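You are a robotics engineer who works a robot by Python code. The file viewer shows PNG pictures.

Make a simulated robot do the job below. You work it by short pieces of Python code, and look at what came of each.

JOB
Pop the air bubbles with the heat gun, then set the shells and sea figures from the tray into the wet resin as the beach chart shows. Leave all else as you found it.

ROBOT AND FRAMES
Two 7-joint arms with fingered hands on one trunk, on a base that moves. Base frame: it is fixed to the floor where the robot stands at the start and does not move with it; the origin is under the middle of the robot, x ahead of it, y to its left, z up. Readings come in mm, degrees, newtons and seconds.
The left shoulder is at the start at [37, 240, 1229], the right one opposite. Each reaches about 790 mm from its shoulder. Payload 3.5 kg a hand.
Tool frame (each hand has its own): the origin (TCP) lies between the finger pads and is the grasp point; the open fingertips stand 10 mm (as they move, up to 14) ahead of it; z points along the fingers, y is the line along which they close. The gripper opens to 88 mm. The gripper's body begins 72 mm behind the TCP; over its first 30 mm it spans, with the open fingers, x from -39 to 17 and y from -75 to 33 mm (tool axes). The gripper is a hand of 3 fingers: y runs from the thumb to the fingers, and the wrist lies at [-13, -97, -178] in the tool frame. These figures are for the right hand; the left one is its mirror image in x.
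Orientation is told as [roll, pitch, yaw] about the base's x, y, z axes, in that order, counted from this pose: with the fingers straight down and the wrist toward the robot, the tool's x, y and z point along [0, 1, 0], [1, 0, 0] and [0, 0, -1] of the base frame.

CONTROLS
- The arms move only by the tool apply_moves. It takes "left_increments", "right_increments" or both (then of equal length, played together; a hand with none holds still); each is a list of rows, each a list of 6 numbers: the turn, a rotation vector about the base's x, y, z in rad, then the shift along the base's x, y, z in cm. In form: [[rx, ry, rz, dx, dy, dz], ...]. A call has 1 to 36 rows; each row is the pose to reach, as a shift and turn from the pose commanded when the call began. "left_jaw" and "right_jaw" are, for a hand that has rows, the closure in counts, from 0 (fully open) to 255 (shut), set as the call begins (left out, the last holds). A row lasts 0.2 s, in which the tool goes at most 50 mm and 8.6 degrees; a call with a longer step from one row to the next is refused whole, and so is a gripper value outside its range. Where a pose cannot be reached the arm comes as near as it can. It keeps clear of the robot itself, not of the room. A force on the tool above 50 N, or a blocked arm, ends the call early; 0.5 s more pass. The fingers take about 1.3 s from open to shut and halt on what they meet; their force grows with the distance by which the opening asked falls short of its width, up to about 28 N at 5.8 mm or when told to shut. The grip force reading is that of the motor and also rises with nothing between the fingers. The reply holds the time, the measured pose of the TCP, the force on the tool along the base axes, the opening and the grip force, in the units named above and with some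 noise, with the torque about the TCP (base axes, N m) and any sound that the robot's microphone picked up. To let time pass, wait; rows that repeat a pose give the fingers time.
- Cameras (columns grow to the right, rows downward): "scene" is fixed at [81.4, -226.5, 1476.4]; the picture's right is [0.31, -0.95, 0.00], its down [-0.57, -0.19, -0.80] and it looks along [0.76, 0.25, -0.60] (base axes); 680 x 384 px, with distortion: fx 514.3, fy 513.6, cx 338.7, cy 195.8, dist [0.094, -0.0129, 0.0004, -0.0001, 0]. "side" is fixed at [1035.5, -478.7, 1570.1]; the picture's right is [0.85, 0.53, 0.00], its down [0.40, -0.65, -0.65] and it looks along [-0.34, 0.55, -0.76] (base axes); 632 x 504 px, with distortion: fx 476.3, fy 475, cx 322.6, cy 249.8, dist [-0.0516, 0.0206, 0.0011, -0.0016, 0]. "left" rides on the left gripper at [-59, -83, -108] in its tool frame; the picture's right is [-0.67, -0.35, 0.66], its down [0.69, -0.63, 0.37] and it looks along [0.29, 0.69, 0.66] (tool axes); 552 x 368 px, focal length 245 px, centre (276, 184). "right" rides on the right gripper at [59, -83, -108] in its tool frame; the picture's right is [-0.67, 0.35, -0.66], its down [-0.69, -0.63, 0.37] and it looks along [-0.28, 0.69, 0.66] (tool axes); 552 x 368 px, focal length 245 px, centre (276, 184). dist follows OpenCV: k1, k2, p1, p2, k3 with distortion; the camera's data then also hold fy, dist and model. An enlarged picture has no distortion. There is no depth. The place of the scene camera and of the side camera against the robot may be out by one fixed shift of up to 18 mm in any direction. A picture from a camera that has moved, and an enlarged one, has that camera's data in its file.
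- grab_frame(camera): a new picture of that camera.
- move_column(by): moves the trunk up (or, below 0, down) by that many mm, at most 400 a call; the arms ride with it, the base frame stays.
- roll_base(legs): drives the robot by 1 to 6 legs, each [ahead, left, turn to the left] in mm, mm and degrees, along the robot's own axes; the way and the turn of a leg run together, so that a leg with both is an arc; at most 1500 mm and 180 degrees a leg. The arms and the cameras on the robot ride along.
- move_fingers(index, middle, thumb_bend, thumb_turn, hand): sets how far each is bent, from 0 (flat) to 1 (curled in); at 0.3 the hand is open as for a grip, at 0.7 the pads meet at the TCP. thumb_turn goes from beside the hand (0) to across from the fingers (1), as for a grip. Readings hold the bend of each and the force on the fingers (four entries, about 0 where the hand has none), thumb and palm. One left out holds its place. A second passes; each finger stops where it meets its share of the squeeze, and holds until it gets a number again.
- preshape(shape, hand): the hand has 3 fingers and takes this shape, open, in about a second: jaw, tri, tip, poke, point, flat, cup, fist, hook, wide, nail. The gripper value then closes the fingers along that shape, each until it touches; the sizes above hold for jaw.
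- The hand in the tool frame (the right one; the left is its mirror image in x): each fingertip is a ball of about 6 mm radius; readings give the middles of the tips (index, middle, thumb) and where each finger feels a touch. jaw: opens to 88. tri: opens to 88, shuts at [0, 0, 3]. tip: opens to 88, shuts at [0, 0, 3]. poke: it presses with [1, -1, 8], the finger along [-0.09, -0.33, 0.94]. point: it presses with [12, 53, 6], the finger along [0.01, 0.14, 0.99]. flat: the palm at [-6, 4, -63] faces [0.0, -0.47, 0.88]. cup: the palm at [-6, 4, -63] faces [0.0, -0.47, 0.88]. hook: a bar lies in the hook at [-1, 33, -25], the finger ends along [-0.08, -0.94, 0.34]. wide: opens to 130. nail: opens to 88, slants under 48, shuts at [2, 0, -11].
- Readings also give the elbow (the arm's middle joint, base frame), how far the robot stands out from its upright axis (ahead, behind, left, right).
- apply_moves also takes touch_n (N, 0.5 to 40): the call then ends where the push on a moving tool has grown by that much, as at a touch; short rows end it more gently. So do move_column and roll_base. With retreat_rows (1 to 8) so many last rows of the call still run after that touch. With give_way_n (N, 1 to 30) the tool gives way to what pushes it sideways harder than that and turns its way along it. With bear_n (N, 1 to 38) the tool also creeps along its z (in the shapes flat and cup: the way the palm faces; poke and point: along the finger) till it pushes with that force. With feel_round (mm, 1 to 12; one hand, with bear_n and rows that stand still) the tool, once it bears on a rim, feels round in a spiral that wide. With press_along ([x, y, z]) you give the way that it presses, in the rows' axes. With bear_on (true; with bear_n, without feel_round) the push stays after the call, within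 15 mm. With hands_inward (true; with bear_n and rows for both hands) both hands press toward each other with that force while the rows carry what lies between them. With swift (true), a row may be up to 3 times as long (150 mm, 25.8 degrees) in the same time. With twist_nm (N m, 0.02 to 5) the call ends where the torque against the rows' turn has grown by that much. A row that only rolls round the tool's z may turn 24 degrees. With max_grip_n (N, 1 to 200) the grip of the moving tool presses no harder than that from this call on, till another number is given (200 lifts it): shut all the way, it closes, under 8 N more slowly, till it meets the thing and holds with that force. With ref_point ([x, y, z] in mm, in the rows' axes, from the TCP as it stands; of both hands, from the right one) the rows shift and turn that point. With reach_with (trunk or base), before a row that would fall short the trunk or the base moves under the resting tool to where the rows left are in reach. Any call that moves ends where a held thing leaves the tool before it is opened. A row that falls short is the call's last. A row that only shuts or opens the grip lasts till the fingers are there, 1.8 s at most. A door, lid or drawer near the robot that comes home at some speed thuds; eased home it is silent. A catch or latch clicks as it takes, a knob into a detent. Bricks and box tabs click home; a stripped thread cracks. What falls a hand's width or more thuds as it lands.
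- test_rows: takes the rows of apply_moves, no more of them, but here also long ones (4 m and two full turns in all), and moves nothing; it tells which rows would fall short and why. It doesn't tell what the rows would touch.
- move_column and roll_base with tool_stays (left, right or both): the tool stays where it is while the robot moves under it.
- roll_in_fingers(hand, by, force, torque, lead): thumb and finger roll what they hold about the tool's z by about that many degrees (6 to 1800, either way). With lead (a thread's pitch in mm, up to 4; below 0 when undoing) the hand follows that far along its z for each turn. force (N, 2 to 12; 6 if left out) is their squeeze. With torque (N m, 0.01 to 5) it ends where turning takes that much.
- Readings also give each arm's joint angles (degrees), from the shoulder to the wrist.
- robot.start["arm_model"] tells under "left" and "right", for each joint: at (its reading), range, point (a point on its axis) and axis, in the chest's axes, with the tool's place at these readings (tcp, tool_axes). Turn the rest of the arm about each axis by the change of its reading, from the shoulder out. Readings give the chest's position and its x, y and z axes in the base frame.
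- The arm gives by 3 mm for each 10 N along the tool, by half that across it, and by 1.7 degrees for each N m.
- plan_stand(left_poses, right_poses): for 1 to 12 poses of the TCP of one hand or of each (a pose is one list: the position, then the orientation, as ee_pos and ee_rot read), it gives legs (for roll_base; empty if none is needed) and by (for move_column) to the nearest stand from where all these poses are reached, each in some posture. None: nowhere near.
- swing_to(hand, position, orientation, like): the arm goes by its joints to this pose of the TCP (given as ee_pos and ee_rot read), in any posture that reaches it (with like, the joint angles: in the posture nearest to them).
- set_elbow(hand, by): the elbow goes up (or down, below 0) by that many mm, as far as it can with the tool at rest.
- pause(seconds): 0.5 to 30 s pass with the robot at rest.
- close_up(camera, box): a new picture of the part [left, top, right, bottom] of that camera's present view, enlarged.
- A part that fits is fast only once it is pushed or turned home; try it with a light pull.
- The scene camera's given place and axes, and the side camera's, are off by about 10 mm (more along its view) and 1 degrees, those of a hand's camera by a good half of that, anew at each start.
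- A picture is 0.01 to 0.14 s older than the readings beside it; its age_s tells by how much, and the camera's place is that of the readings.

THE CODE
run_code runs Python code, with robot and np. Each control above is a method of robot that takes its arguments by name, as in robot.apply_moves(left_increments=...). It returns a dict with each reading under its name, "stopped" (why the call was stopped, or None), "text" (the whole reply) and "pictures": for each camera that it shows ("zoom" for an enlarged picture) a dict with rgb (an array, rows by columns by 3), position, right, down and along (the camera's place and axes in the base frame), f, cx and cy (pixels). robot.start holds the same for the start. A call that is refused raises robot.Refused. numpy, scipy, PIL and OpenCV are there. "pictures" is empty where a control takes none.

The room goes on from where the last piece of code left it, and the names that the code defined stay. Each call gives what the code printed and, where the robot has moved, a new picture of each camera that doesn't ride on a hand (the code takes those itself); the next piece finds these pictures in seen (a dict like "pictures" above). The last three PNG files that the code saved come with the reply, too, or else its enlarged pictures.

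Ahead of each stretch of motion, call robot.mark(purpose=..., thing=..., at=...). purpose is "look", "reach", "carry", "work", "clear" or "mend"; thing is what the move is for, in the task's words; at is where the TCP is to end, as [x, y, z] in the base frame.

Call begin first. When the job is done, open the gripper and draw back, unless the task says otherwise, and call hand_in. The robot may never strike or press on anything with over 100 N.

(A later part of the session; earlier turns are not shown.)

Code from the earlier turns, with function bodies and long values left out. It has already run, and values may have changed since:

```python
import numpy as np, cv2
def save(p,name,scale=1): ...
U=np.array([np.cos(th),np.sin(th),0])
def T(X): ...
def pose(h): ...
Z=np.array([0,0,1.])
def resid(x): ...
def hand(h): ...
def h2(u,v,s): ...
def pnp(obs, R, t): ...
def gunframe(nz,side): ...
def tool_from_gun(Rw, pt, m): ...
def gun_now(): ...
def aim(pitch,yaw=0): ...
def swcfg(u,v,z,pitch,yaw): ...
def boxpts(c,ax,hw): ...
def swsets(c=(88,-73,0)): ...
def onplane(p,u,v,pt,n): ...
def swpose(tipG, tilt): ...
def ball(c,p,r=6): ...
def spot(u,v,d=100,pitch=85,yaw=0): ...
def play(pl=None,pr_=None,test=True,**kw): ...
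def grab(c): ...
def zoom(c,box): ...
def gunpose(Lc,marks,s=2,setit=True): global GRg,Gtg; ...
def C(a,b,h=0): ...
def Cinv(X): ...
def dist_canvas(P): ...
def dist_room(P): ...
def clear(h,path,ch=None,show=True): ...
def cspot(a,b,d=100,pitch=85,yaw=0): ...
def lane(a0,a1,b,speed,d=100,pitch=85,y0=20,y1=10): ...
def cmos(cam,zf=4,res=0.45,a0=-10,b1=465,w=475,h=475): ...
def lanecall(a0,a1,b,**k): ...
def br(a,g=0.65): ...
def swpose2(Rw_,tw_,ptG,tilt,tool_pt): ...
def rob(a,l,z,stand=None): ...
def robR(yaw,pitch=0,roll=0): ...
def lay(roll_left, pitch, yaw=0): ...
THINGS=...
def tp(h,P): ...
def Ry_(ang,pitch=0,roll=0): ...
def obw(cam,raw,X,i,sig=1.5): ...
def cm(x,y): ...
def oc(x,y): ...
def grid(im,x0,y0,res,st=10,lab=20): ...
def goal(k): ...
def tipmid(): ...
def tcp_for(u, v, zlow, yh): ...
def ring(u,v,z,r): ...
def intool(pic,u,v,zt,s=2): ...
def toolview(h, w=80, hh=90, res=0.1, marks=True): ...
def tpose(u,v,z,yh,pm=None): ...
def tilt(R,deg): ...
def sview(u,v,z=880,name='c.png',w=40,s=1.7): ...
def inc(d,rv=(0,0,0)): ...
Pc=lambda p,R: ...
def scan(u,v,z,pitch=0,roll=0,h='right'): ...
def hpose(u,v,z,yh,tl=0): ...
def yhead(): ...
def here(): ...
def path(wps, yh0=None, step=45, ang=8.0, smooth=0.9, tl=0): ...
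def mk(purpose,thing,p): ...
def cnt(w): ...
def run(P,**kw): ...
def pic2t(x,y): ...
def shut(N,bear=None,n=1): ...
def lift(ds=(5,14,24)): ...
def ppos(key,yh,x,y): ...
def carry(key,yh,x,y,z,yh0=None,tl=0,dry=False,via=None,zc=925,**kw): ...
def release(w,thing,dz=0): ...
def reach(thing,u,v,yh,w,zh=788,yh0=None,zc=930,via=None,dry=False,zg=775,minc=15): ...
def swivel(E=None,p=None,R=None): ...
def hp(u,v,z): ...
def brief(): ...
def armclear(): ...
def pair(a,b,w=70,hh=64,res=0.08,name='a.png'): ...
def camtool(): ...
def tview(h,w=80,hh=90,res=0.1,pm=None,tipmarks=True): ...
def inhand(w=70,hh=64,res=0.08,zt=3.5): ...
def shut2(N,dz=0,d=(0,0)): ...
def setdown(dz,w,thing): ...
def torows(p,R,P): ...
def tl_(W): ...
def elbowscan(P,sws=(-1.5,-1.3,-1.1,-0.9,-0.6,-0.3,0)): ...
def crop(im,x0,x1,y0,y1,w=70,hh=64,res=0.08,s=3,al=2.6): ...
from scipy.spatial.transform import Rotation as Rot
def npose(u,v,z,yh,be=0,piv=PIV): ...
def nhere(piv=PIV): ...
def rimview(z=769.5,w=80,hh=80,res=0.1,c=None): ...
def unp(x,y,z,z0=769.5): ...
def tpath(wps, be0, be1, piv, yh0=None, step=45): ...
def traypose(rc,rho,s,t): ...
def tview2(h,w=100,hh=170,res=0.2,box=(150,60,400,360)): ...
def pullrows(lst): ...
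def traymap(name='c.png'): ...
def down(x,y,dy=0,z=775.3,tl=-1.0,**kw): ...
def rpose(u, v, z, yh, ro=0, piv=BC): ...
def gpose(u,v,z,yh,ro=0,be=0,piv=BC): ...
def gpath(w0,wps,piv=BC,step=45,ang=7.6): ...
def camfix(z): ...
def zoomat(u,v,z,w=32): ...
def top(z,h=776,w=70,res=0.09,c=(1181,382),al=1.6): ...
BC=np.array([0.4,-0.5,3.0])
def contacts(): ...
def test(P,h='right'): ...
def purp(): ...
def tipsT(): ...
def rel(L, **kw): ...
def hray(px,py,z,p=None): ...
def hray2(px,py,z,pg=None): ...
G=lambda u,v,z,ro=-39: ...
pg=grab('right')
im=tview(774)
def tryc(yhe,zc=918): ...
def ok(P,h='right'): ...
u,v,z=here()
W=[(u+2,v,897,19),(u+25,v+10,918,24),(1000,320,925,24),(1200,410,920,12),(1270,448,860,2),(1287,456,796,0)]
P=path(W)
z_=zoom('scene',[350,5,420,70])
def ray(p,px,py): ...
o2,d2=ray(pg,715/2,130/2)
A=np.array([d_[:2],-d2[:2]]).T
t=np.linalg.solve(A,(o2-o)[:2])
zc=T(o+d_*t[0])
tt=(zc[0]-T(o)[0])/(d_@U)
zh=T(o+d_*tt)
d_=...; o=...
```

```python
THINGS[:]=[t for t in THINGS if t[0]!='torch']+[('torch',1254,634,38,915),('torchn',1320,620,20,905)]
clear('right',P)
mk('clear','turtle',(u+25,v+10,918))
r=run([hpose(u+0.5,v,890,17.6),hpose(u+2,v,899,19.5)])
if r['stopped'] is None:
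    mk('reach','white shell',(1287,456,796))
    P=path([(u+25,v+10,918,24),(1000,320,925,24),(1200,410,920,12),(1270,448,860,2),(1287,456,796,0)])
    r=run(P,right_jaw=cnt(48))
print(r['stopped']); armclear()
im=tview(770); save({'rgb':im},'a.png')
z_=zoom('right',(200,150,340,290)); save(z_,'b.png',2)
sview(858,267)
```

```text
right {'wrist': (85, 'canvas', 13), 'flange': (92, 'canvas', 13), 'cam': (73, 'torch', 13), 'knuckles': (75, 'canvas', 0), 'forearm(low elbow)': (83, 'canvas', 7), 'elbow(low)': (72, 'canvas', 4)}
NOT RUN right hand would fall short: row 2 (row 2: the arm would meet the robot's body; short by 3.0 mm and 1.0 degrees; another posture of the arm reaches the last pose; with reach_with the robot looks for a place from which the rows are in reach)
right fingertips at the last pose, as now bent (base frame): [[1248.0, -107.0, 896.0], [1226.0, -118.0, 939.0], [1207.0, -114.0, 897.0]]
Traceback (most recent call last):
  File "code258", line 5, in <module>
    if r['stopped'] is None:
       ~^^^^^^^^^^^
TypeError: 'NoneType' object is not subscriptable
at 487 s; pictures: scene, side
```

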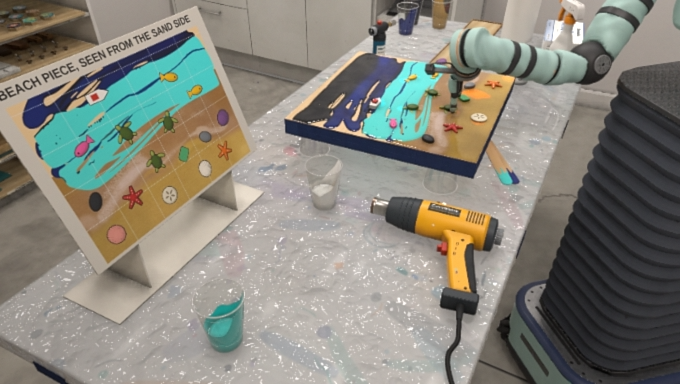

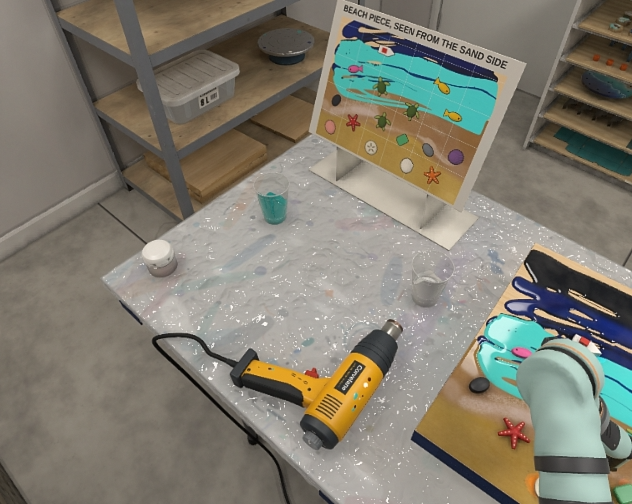

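```python
u,v,z=here()
P0=[hpose(u+0.8,v,891,18.8)]
P1=path([(u+3,v+1,903,23),(u+28,v+11,921,29),(1000,320,925,27),(1200,410,920,13),(1270,448,860,2),(1287,456,796,0)])
P=P0+P1
print([np.round(T(q[0]),1) for q in P[:4]], T(pose('right')[0]))
if ok(P):
    mk('reach','white shell',(1287,456,796))
    r=run(P,right_jaw=cnt(48))
    print(r['stopped']); armclear()
    im=tview(770); save({'rgb':im},'a.png')
    z_=zoom('right',(200,150,340,290)); save(z_,'b.png',2)
    sview(858,267)
else: test(P)
```

```text
[array([866.4, 259.9, 891. ]), array([869. , 261.3, 897.2]), array([896.5, 272.9, 915.5]), array([935. , 289.5, 922.5])] [865.6 259.9 885.1]
t 491.5 stopped None
at [1285.7  455.1  795.2] 0.3 {'wrist_force': [1.5, -0.7, 0.1], 'width': 47.7, 'grasp_force': 0.0, 'finger forces': [0.0, 0.1, 0.1, 0.0, 0.0, 0.0], 'fingertips': [[0.1, 28.5, 2.9], [-6.8, -3.0, -39.9], [-0.2, -30.4, 1.3]], 'touch': [[1.2, 11.0, 4.3], None, [0.7, -10.5, 3.9]]}
  elbow (-22, array([1197.,  160., 1032.]), 570)
None
at 491 s; pictures: scene, side, a.png, b.png, c.png
```

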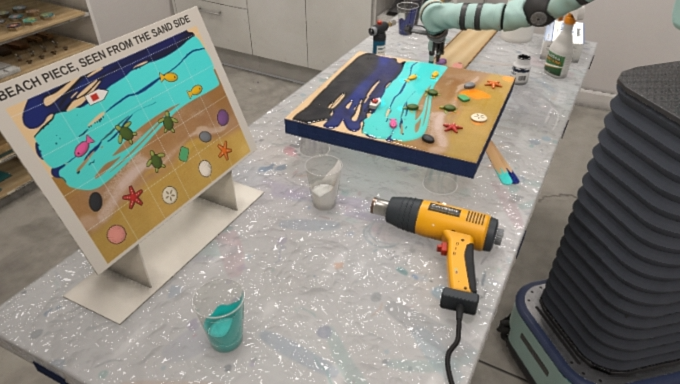

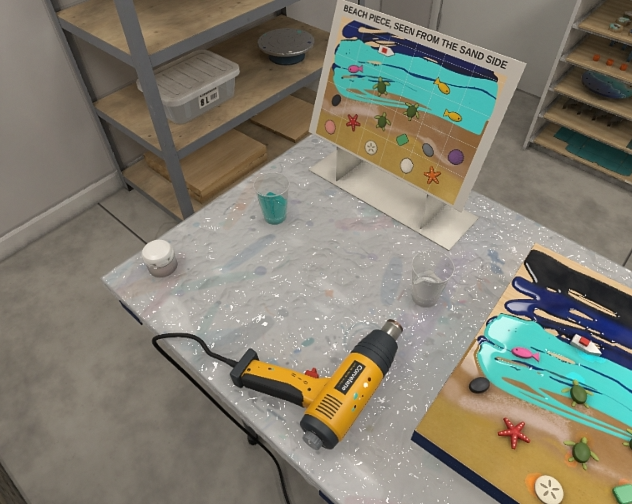

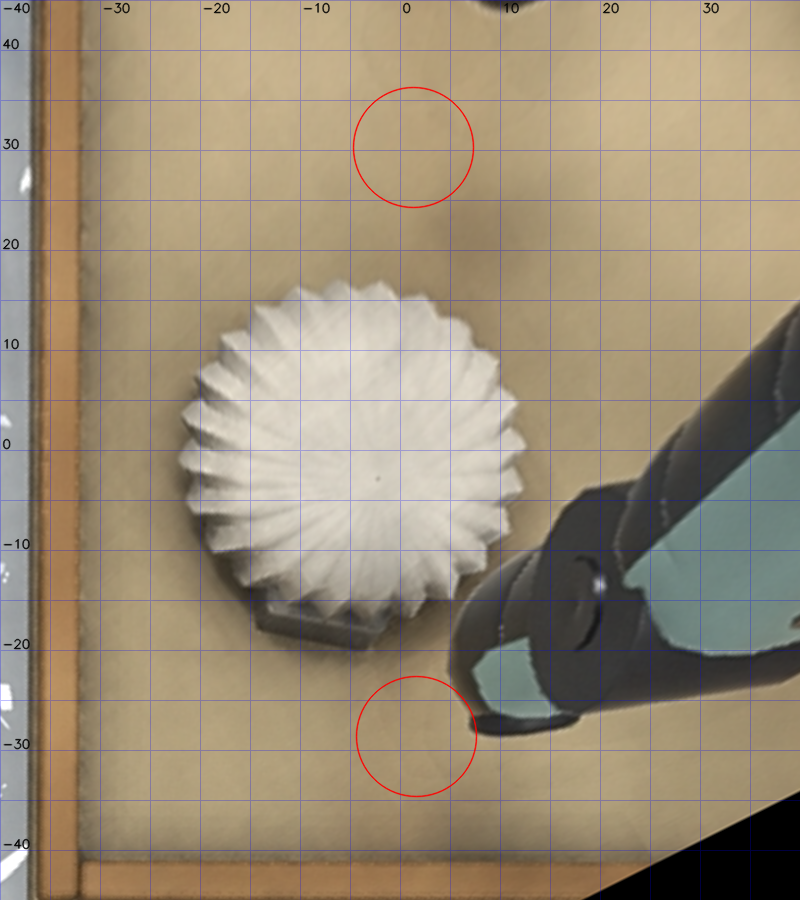

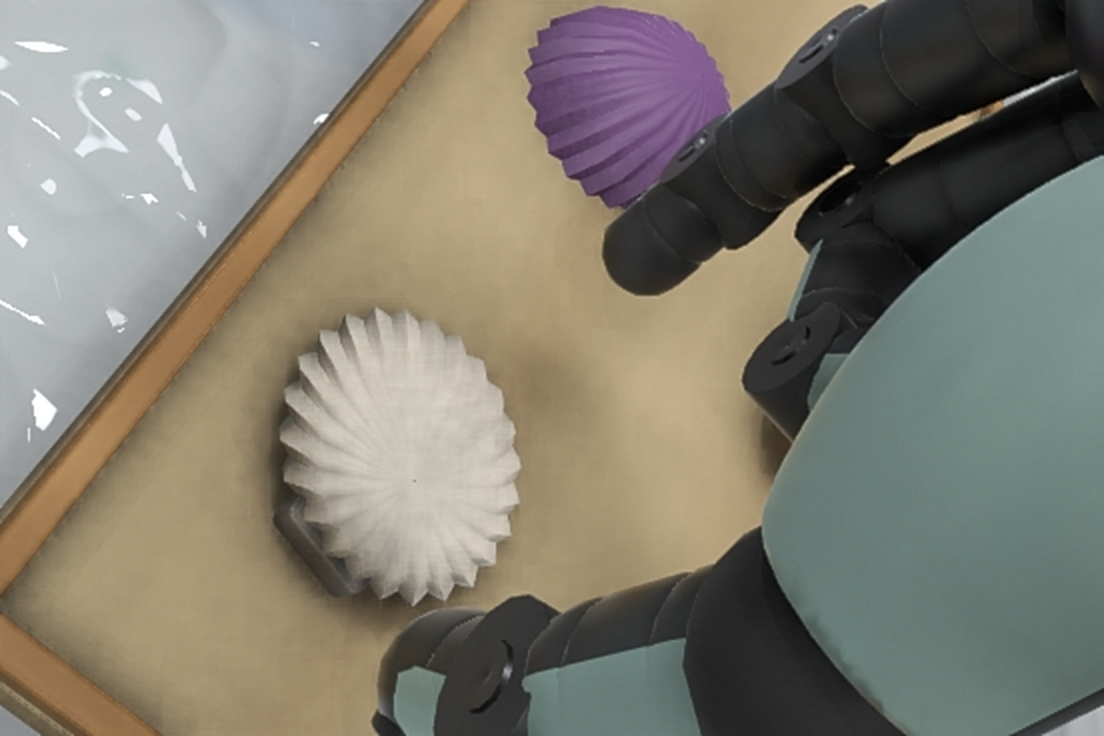

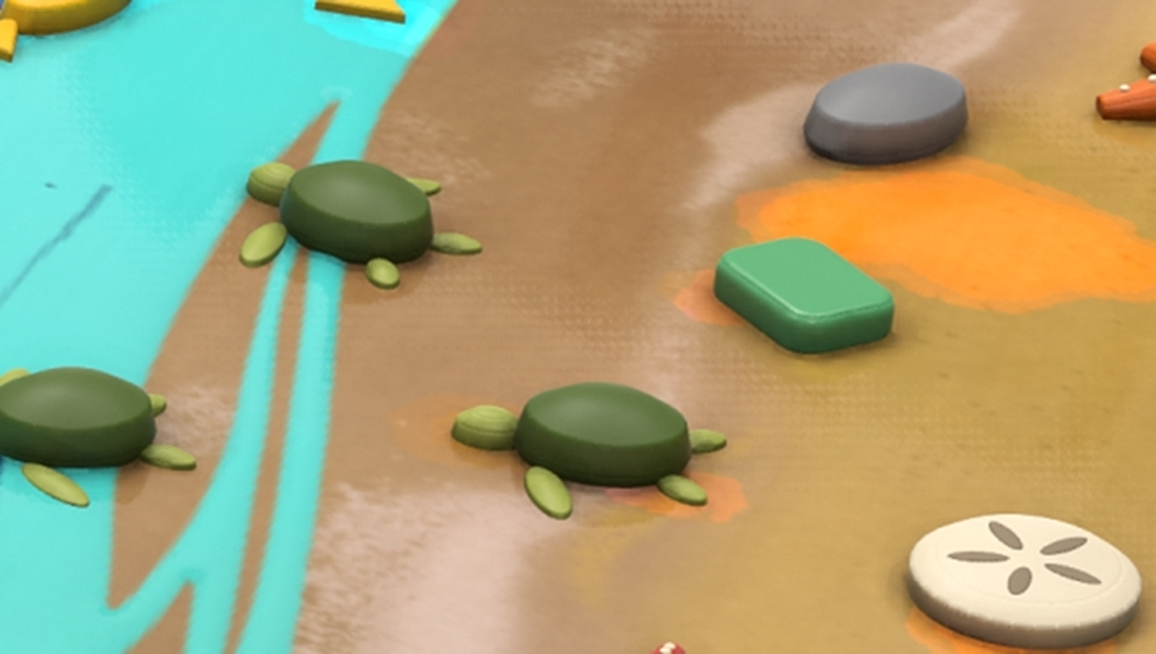

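```python
pg=grab('right')
z_=zoom('right',(205,222,277,270))
im=z_['rgb'].astype(float)/255
im2=(np.clip(im*1.15,0,1)**0.65*255).astype('u1')
save({'rgb':im2},'b.png',2)
z2=zoom('scene',(420,45,470,75)); save(z2,'a.png',1)
print(T(pg['position']))
```

```text
[1206.   511.2  894.4]
at 491 s; pictures: b.png, a.png
```

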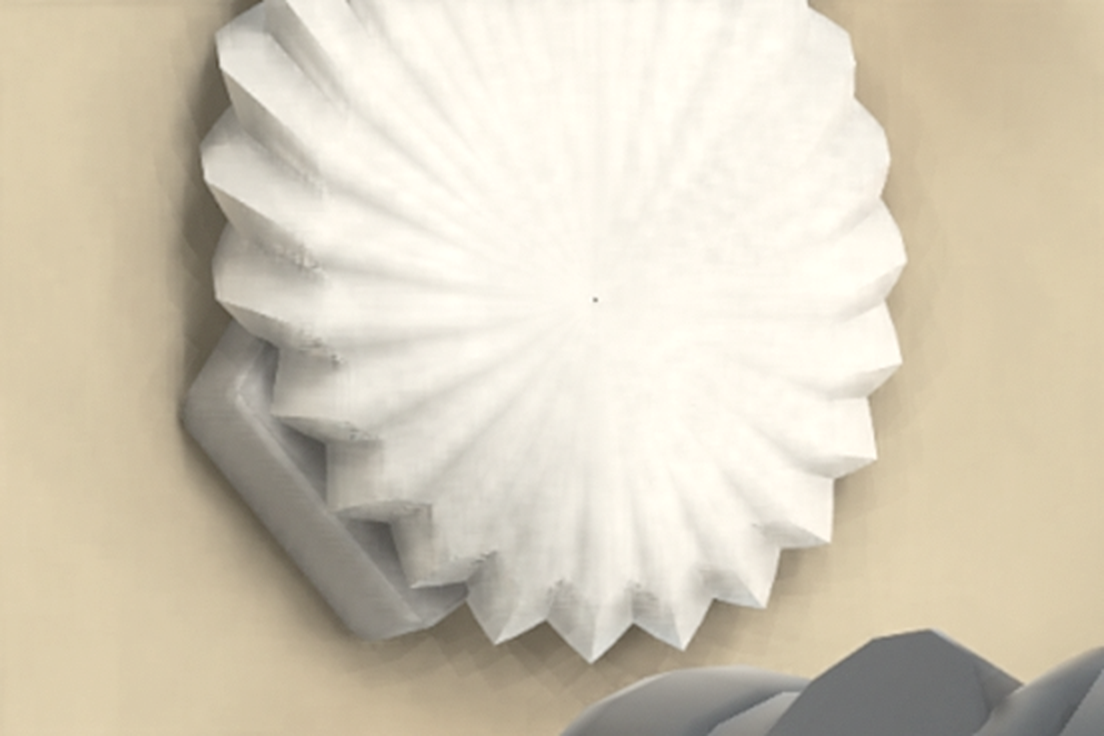

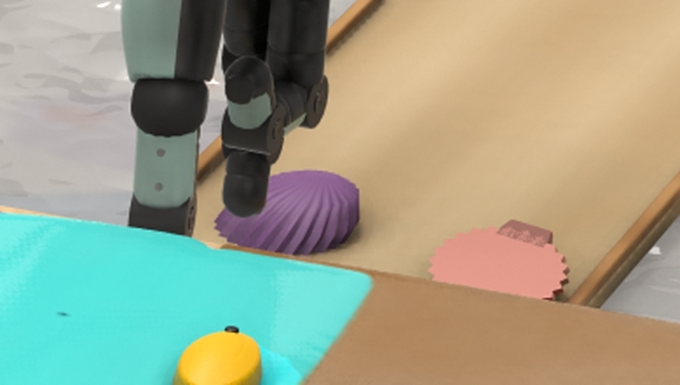

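```python
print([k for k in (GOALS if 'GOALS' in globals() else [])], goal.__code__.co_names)
gw=(968.1,197.1,94); gp=(709.7,180,116); gv=(1076.5,281.1,44)
def chain(W):
    # long rows for testing only
    p,R=pose('right'); from scipy.spatial.transform import Rotation as Ro
    P=[hpose(*w) for w in W]
    t=robot.test_rows(right_increments=[list(Ro.from_matrix(Rq@R.T).as_rotvec())+list((q-p)/10) for q,Rq in P])['text']
    print(t.split('\n')[0][:330]); clear('right',P)
chain([(1282,457,790,40),(1282,457,776,79),(1270,440,900,100),(1150,350,915,140),(1000,220,905,175),(968,191,882,179.9)])
chain([(1282,457,790,40),(1282,457,776,79),(1270,440,900,100),(1150,350,915,130),(1076,277,882,134)])
```

```text
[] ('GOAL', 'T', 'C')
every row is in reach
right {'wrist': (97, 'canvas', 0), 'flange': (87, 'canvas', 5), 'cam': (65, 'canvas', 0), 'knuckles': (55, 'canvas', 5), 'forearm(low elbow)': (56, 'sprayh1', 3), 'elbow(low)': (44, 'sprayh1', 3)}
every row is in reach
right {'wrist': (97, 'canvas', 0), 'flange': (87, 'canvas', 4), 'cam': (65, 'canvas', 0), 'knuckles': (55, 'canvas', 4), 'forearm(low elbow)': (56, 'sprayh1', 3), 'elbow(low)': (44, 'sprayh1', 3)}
at 491 s; pictures: scene, side
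```

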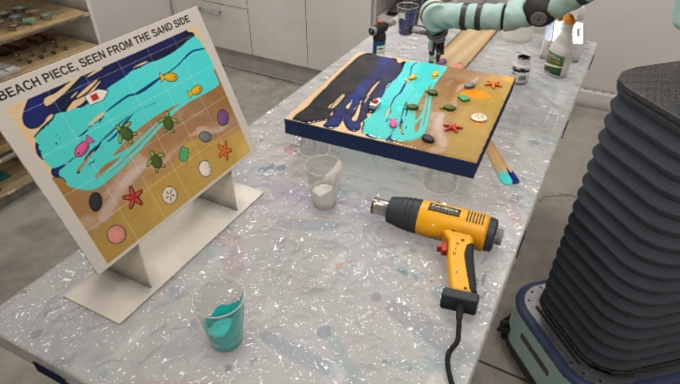

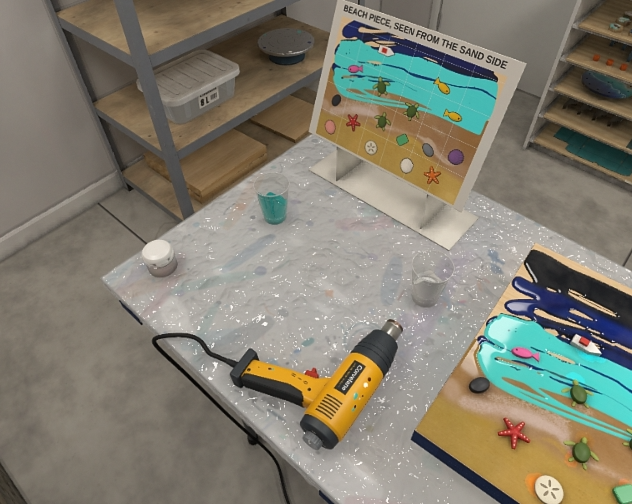

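```python
mk('reach','white shell',(1282,459,787))
P=path([(1284,457,792,40),(1282.3,457.5,787,79)])
r=run(P,right_jaw=cnt(38))
print(r['stopped'],tipsT())
im=tview(766); save({'rgb':im},'a.png')
z_=zoom('right',(205,200,301,264)); save(z_,'b.png',2)
```

```text
t 494.3 stopped None
at [1282.6  458.1  788.8] 79.1 {'wrist_force': [-0.2, 0.7, 0.3], 'width': 37.8, 'grasp_force': 0.0, 'finger forces': [0.0, 0.0, 0.0, 0.0, 0.0, 0.1], 'fingertips': [[0.3, 24.4, 3.1], [-7.5, -2.9, -38.6], [0.8, -25.2, 1.5]], 'touch': [[1.2, 11.0, 4.3], None, [0.7, -10.5, 3.9]]}
  elbow (-67, array([1334.,   90., 1048.]), 520)
None [array([1289.4,  484.1,  785.8]), array([1291.9,  455.6,  827.4]), array([1279.4,  435.5,  787.2])]
at 494 s; pictures: scene, side, a.png, b.png
```

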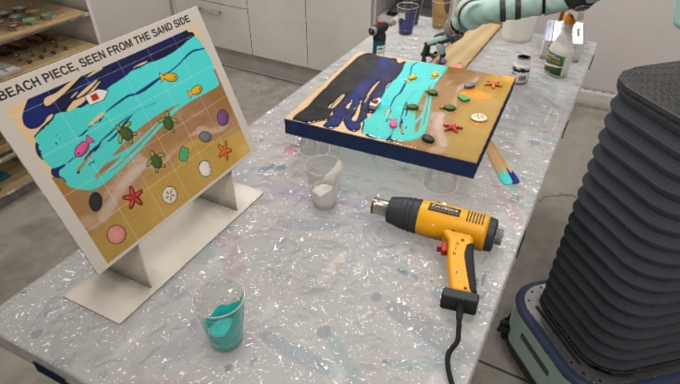

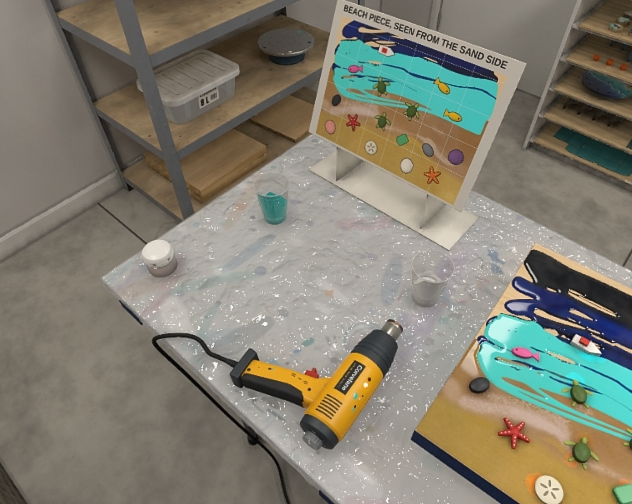

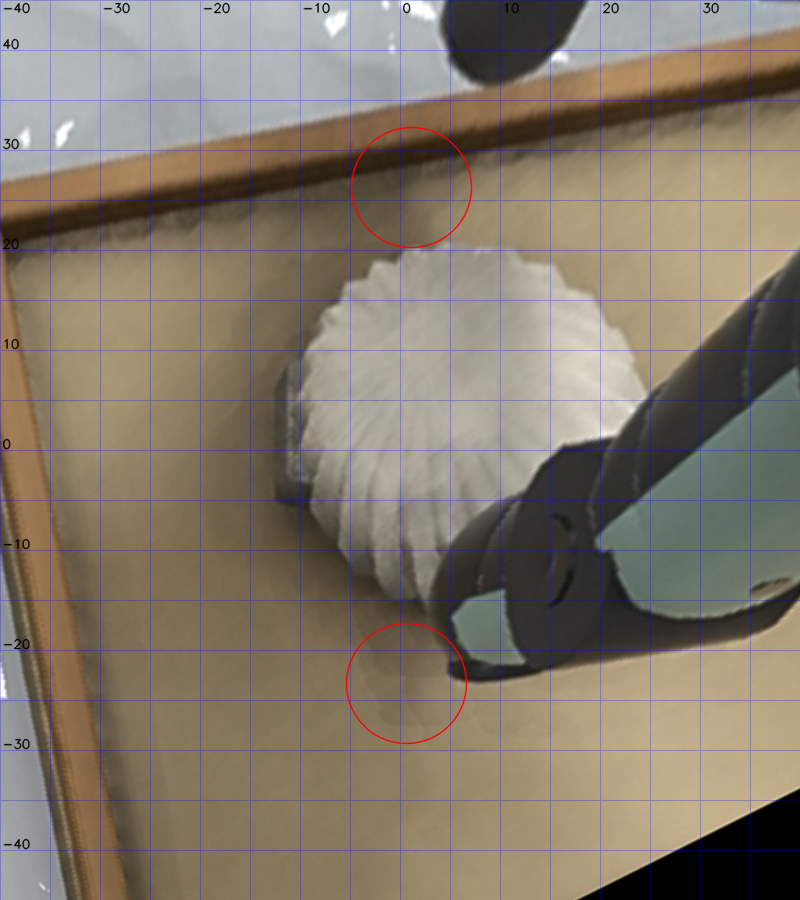

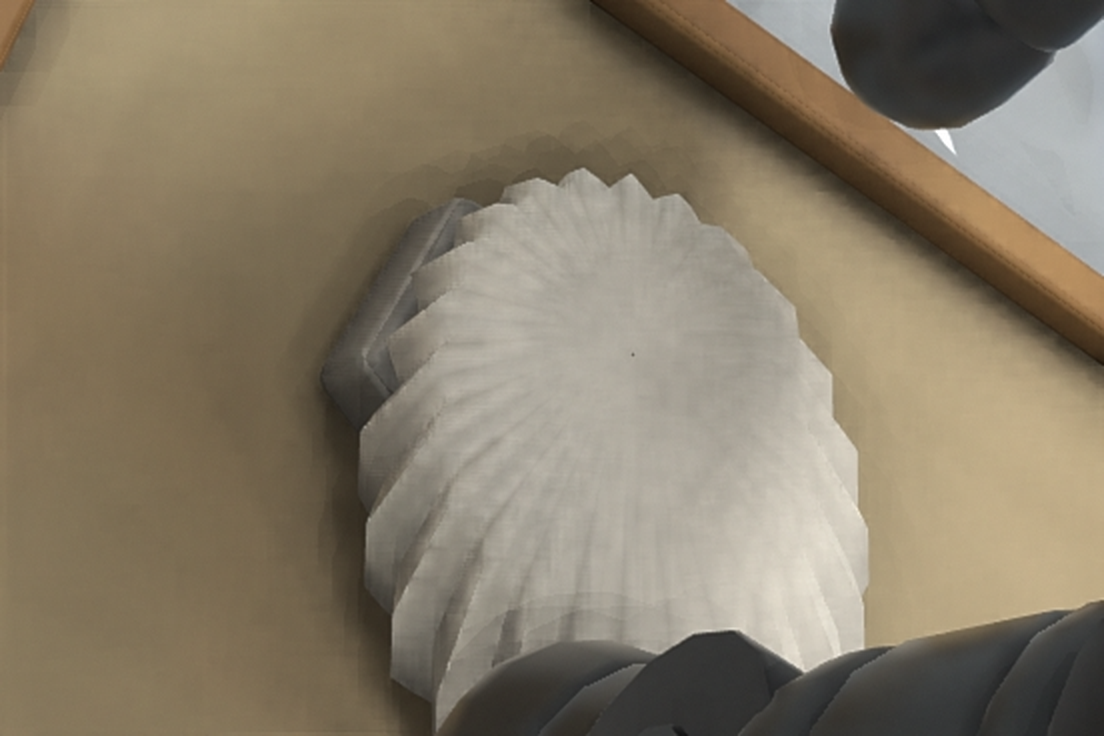

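```python
def pp_(x,y,z,dyaw=0,tl=-1.0):
    q=pic2t(x,y); return hpose(q[0],q[1],z,yhead()+dyaw,tl)
P=[pp_(0,-1.5,784),pp_(0,-4.5,780.4),pp_(0,-7.5,780.2),pp_(0,-9.5,780.2)]
r=run(P)
print(r['stopped'],tipsT())
im=tview(766); save({'rgb':im},'a.png')
```

```text
t 495.4 stopped None
at [1282.3  448.6  778.5] 79.2 {'wrist_force': [-0.4, -0.6, -0.4], 'width': 37.8, 'grasp_force': 0.0, 'finger forces': [0.0, 0.0, 0.1, 0.0, 0.0, 0.0], 'fingertips': [[0.3, 24.4, 3.1], [-7.5, -2.9, -38.6], [0.8, -25.2, 1.5]], 'touch': [[1.2, 11.0, 4.3], None, [0.7, -10.5, 3.9]]}
  elbow (-67, array([1335.,   81., 1040.]), 517)
None [array([1289. ,  474.7,  775.9]), array([1291.4,  445.6,  817. ]), array([1279.3,  426. ,  776.5])]
at 495 s; pictures: scene, side, a.png
```

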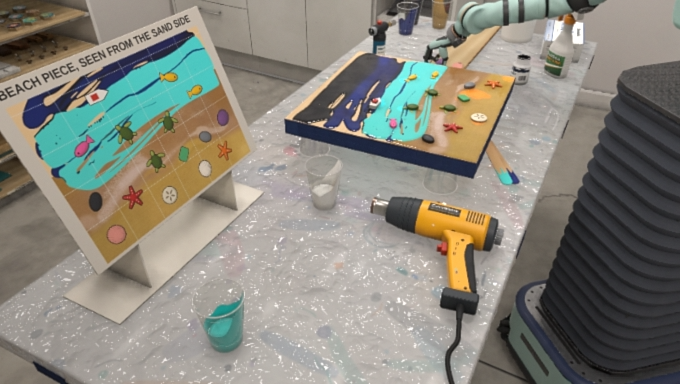

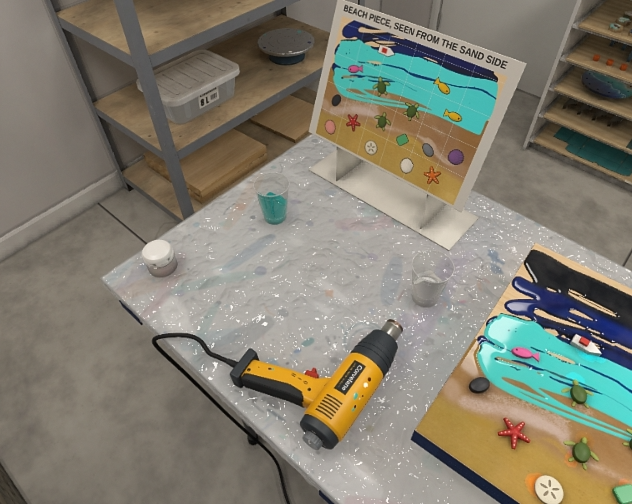

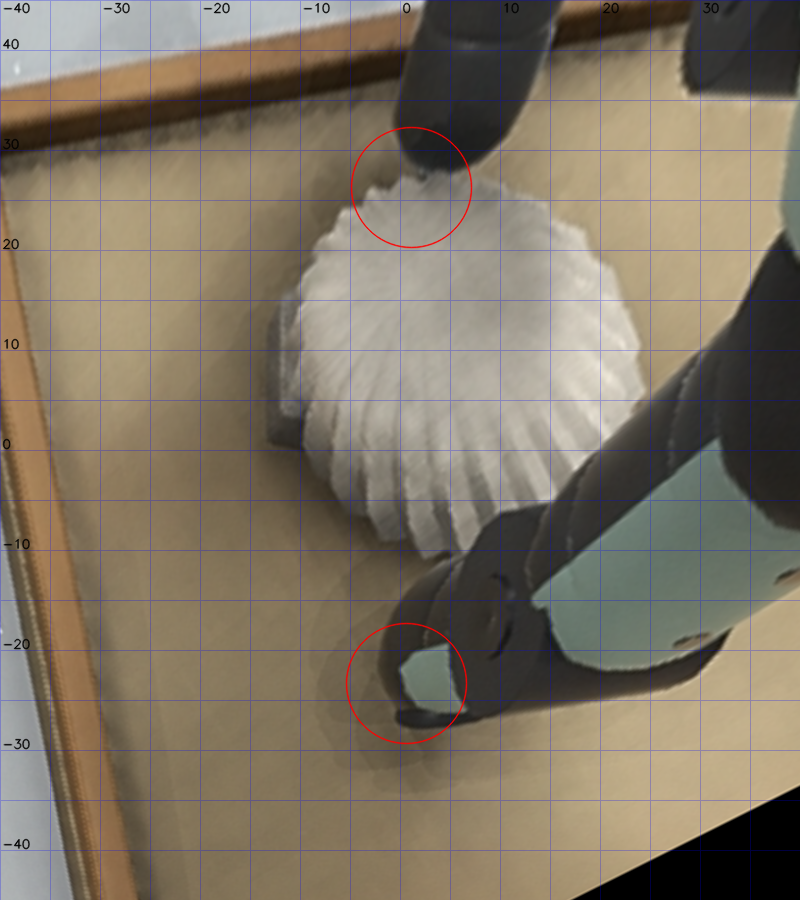

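```python
def relp(L,**kw):
    # shifts in hand-picture axes (x right, y toward fingers, dz)
    a=np.radians(yhead()); ey=np.array([np.cos(a),np.sin(a)]); ex=np.array([np.sin(a),-np.cos(a)])
    return rel([tuple(x*ex+y*ey)+(dz,) for x,y,dz in L],**kw)
r=relp([(-0.4,3.0,-0.7),(-0.7,4.0,-2.9)])
print(tipsT())
a=inhand(zt=3)
r=shut(1.1,n=1)
print(r['stopped'],tipsT()); contacts()
b=inhand(zt=3); pair(a,b)
```

```text
at [1280.   453.3  776.3] 79.2 {'wrist_force': [0.5, 0.7, 1.6], 'width': 37.6, 'grasp_force': 0.2, 'finger forces': [0.1, 0.0, 0.0, 0.1, 1.1, 0.1], 'fingertips': [[0.3, 24.4, 3.1], [-7.5, -2.9, -38.6], [0.8, -25.2, 1.5]], 'touch': [None, None, [2.8, -27.7, 10.2]]}
  elbow (-66, array([1332.,   86., 1038.]), 521)
[array([1286.7,  479.3,  773.6]), array([1289.2,  450.3,  814.8]), array([1276.9,  430.7,  774.4])]
t 497.2 stopped None
at [1279.8  453.   776.6] 79.2 {'wrist_force': [-0.1, -0.2, 1.5], 'width': 26.0, 'grasp_force': 1.0, 'finger forces': [1.1, 0.1, 0.0, 0.0, 2.3, 0.0], 'fingertips': [[-0.5, 19.9, 3.9], [-7.1, -4.0, -40.3], [0.4, -21.8, 3.3]], 'touch': [[0.1, 16.2, 6.8], None, [2.0, -20.8, 7.9]]}
  elbow (-66, array([1330.,   85., 1038.]), 521)
None [array([1286.5,  474.5,  773. ]), array([1288.4,  449.1,  816.8]), array([1277.8,  433.7,  772.9])]
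0 [ 0.6 -3.7  2.9] world -1.3 -3.5 -3.0
2 [1.6 1.  4.6] world -1.4 1.4 -4.6
at 497 s; pictures: scene, side, a.png
```

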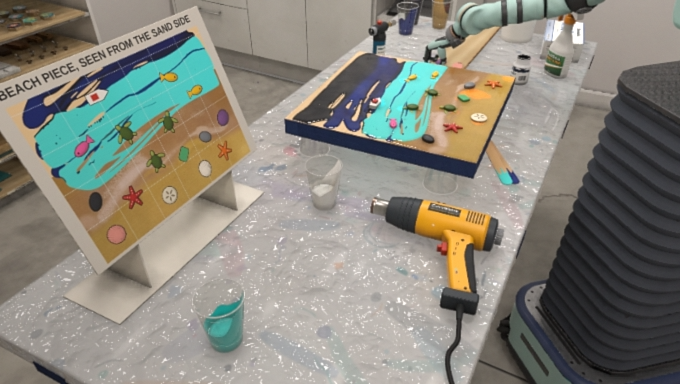

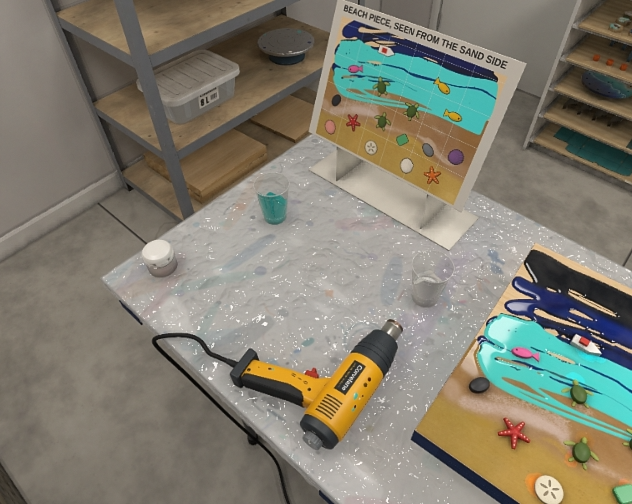

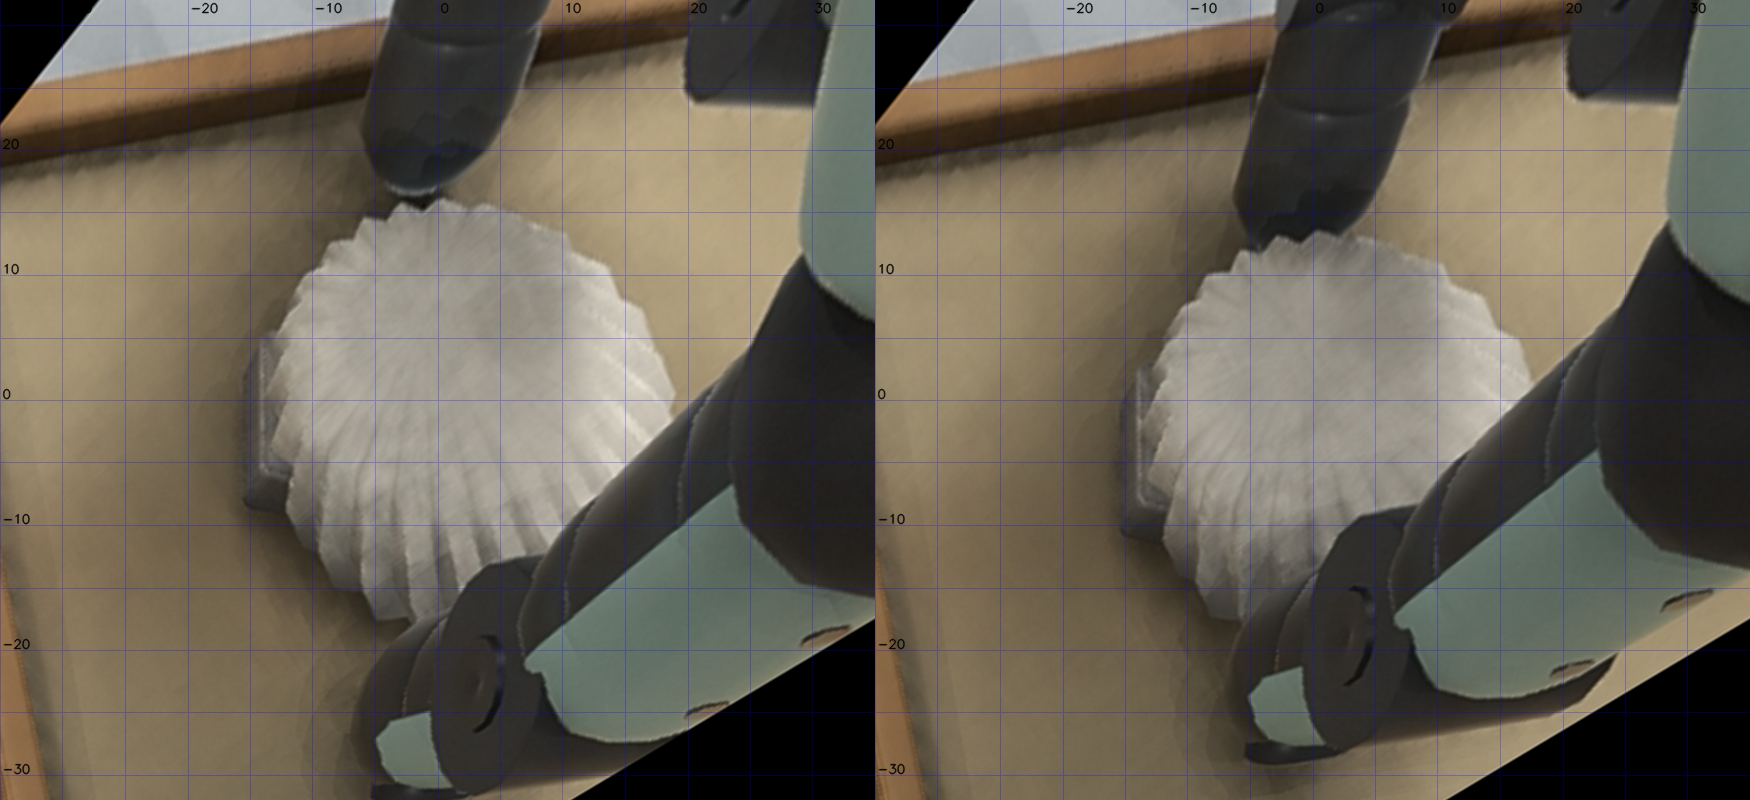

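```python
def ghere(piv=BC):
    p,R=pose('right'); c=T(p+R@piv)
    be=np.degrees(np.arcsin(-(R[:,1]@Z))); ro=np.degrees(np.arcsin(R[:,0]@Z))
    return c,be,ro
c,be_,ro_=ghere(); print(c,be_,ro_,yhead())
pq,Rq=gpose(c[0],c[1],c[2],yhead(),0,be_); print(np.round(np.degrees(Rot.from_matrix(Rq@pose('right')[1].T).as_rotvec()),2))
Cf=np.array([1242,490.3]); ef=np.array([1,-1])/2**.5
s=Cf+39*ef
W0=(c[0],c[1],c[2],yhead(),0,be_)
P=[gpose(c[0]+(s[0]-c[0])*f,c[1]+(s[1]-c[1])*g,c[2]+0.8,yhead()+(45-yhead())*h,0,be_) for f,g,h in ((0.1,0.0,0.16),(0.3,0.1,0.39),(0.55,0.35,0.62),(0.8,0.7,0.85),(1,1,1))]
clear('right',P+[gpose(1246,486,778,45,0,be_)])
mk('carry','white shell',(s[0],s[1],777))
r=run(P)
print(r['stopped'],tipsT()); contacts()
c_=inhand(zt=3); pair(b,c_)
im=tview(769.5,w=110,hh=90,res=0.11); save({'rgb':im},'b.png')
```

```text
[1281.8  454.6  773.6] -1.0000000000000004 0.0999847695001776 79.25
[-0.  -0.1  0.1]
right {'wrist': (66, 'canvas', 5), 'flange': (71, 'canvas', 5), 'cam': (27, 'canvas', 5), 'knuckles': (61, 'table', 4), 'forearm(low elbow)': (64, 'canvas', 2), 'elbow(low)': (67, 'sprayh1', 0)}
t 498.8 stopped None
at [1268.2  462.2  776.7] 45.0 {'wrist_force': [-0.1, -0.7, 1.3], 'width': 26.9, 'grasp_force': 1.0, 'finger forces': [1.2, 0.0, 0.0, 0.1, 1.3, 0.1], 'fingertips': [[1.0, 17.9, 2.6], [-6.6, -3.4, -40.4], [0.2, -21.3, 2.0]], 'touch': [[-1.6, 14.1, 5.4], None, [0.7, -16.1, 5.8]]}
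  elbow (-44, array([1263.,  106., 1010.]), 532)
None [array([1283.3,  475.8,  774.4]), array([1273.1,  455. ,  817.1]), array([1256.1,  447.5,  774.4])]
0 [-2.6 -3.8  2.8] world -0.8 -4.5 -2.9
2 [0.5 5.2 3.8] world 3.4 4.1 -3.7
at 499 s; pictures: scene, side, a.png, b.png
```

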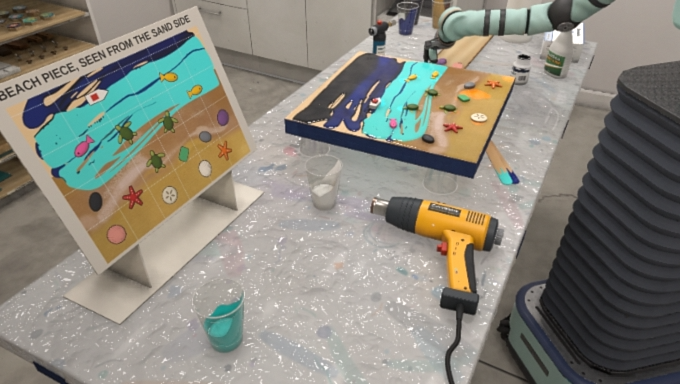

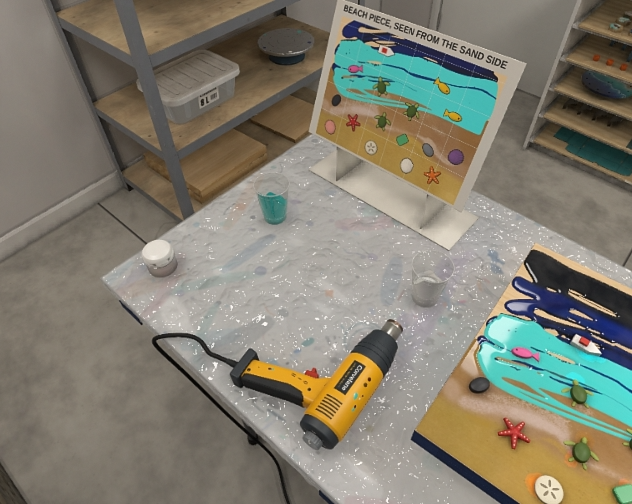

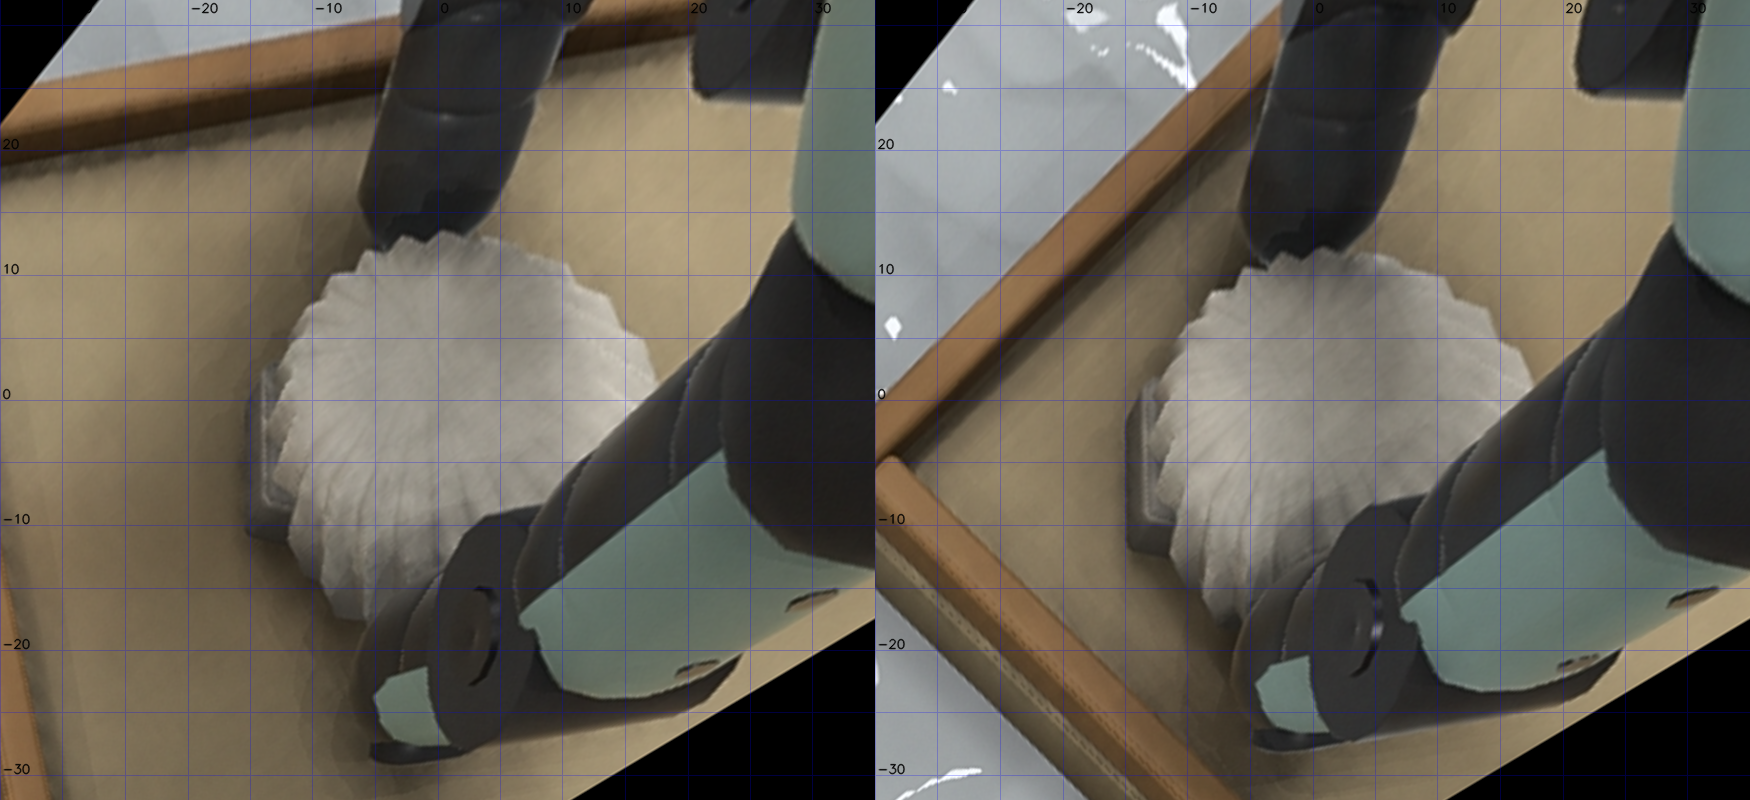

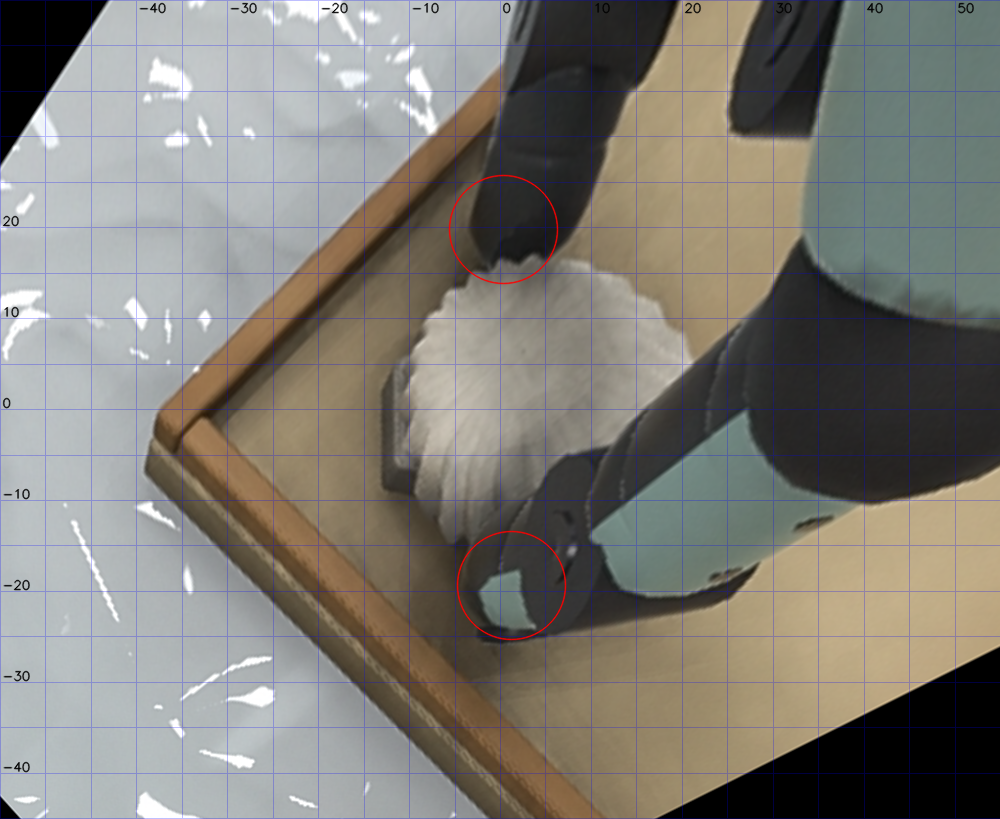

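```python
mk('carry','white shell',(1245,486,781))
r=relp([(0,0,5.6)])
print(r['stopped'],tipsT()); contacts()
d=inhand(zt=3); pair(c_,d)
```

```text
at [1268.   462.4  783.5] 45.1 {'wrist_force': [-0.8, 0.5, 1.0], 'width': 18.9, 'grasp_force': 1.1, 'finger forces': [0.7, 0.0, 0.0, 0.0, 0.6, 0.0], 'fingertips': [[0.8, 14.7, 3.2], [-6.7, -2.9, -40.0], [0.1, -15.8, 1.2]], 'touch': [[-0.6, 11.8, 8.4], None, [-1.2, -13.2, 7.6]]}
  elbow (-43, array([1261.,  105., 1012.]), 529)
stopped in row 1 (right hand): the held thing left the tool; the commanded pose is now the measured one [array([1280.9,  473.7,  780.5]), array([1273.3,  455.5,  823.5]), array([1259.9,  451.6,  782.1])]
0 [-1.4 -2.9  5.2] world -1.0 -3.0 -5.2
2 [-1.3  2.6  6.4] world 2.8 1.0 -6.4
at 500 s; pictures: scene, side, a.png
```

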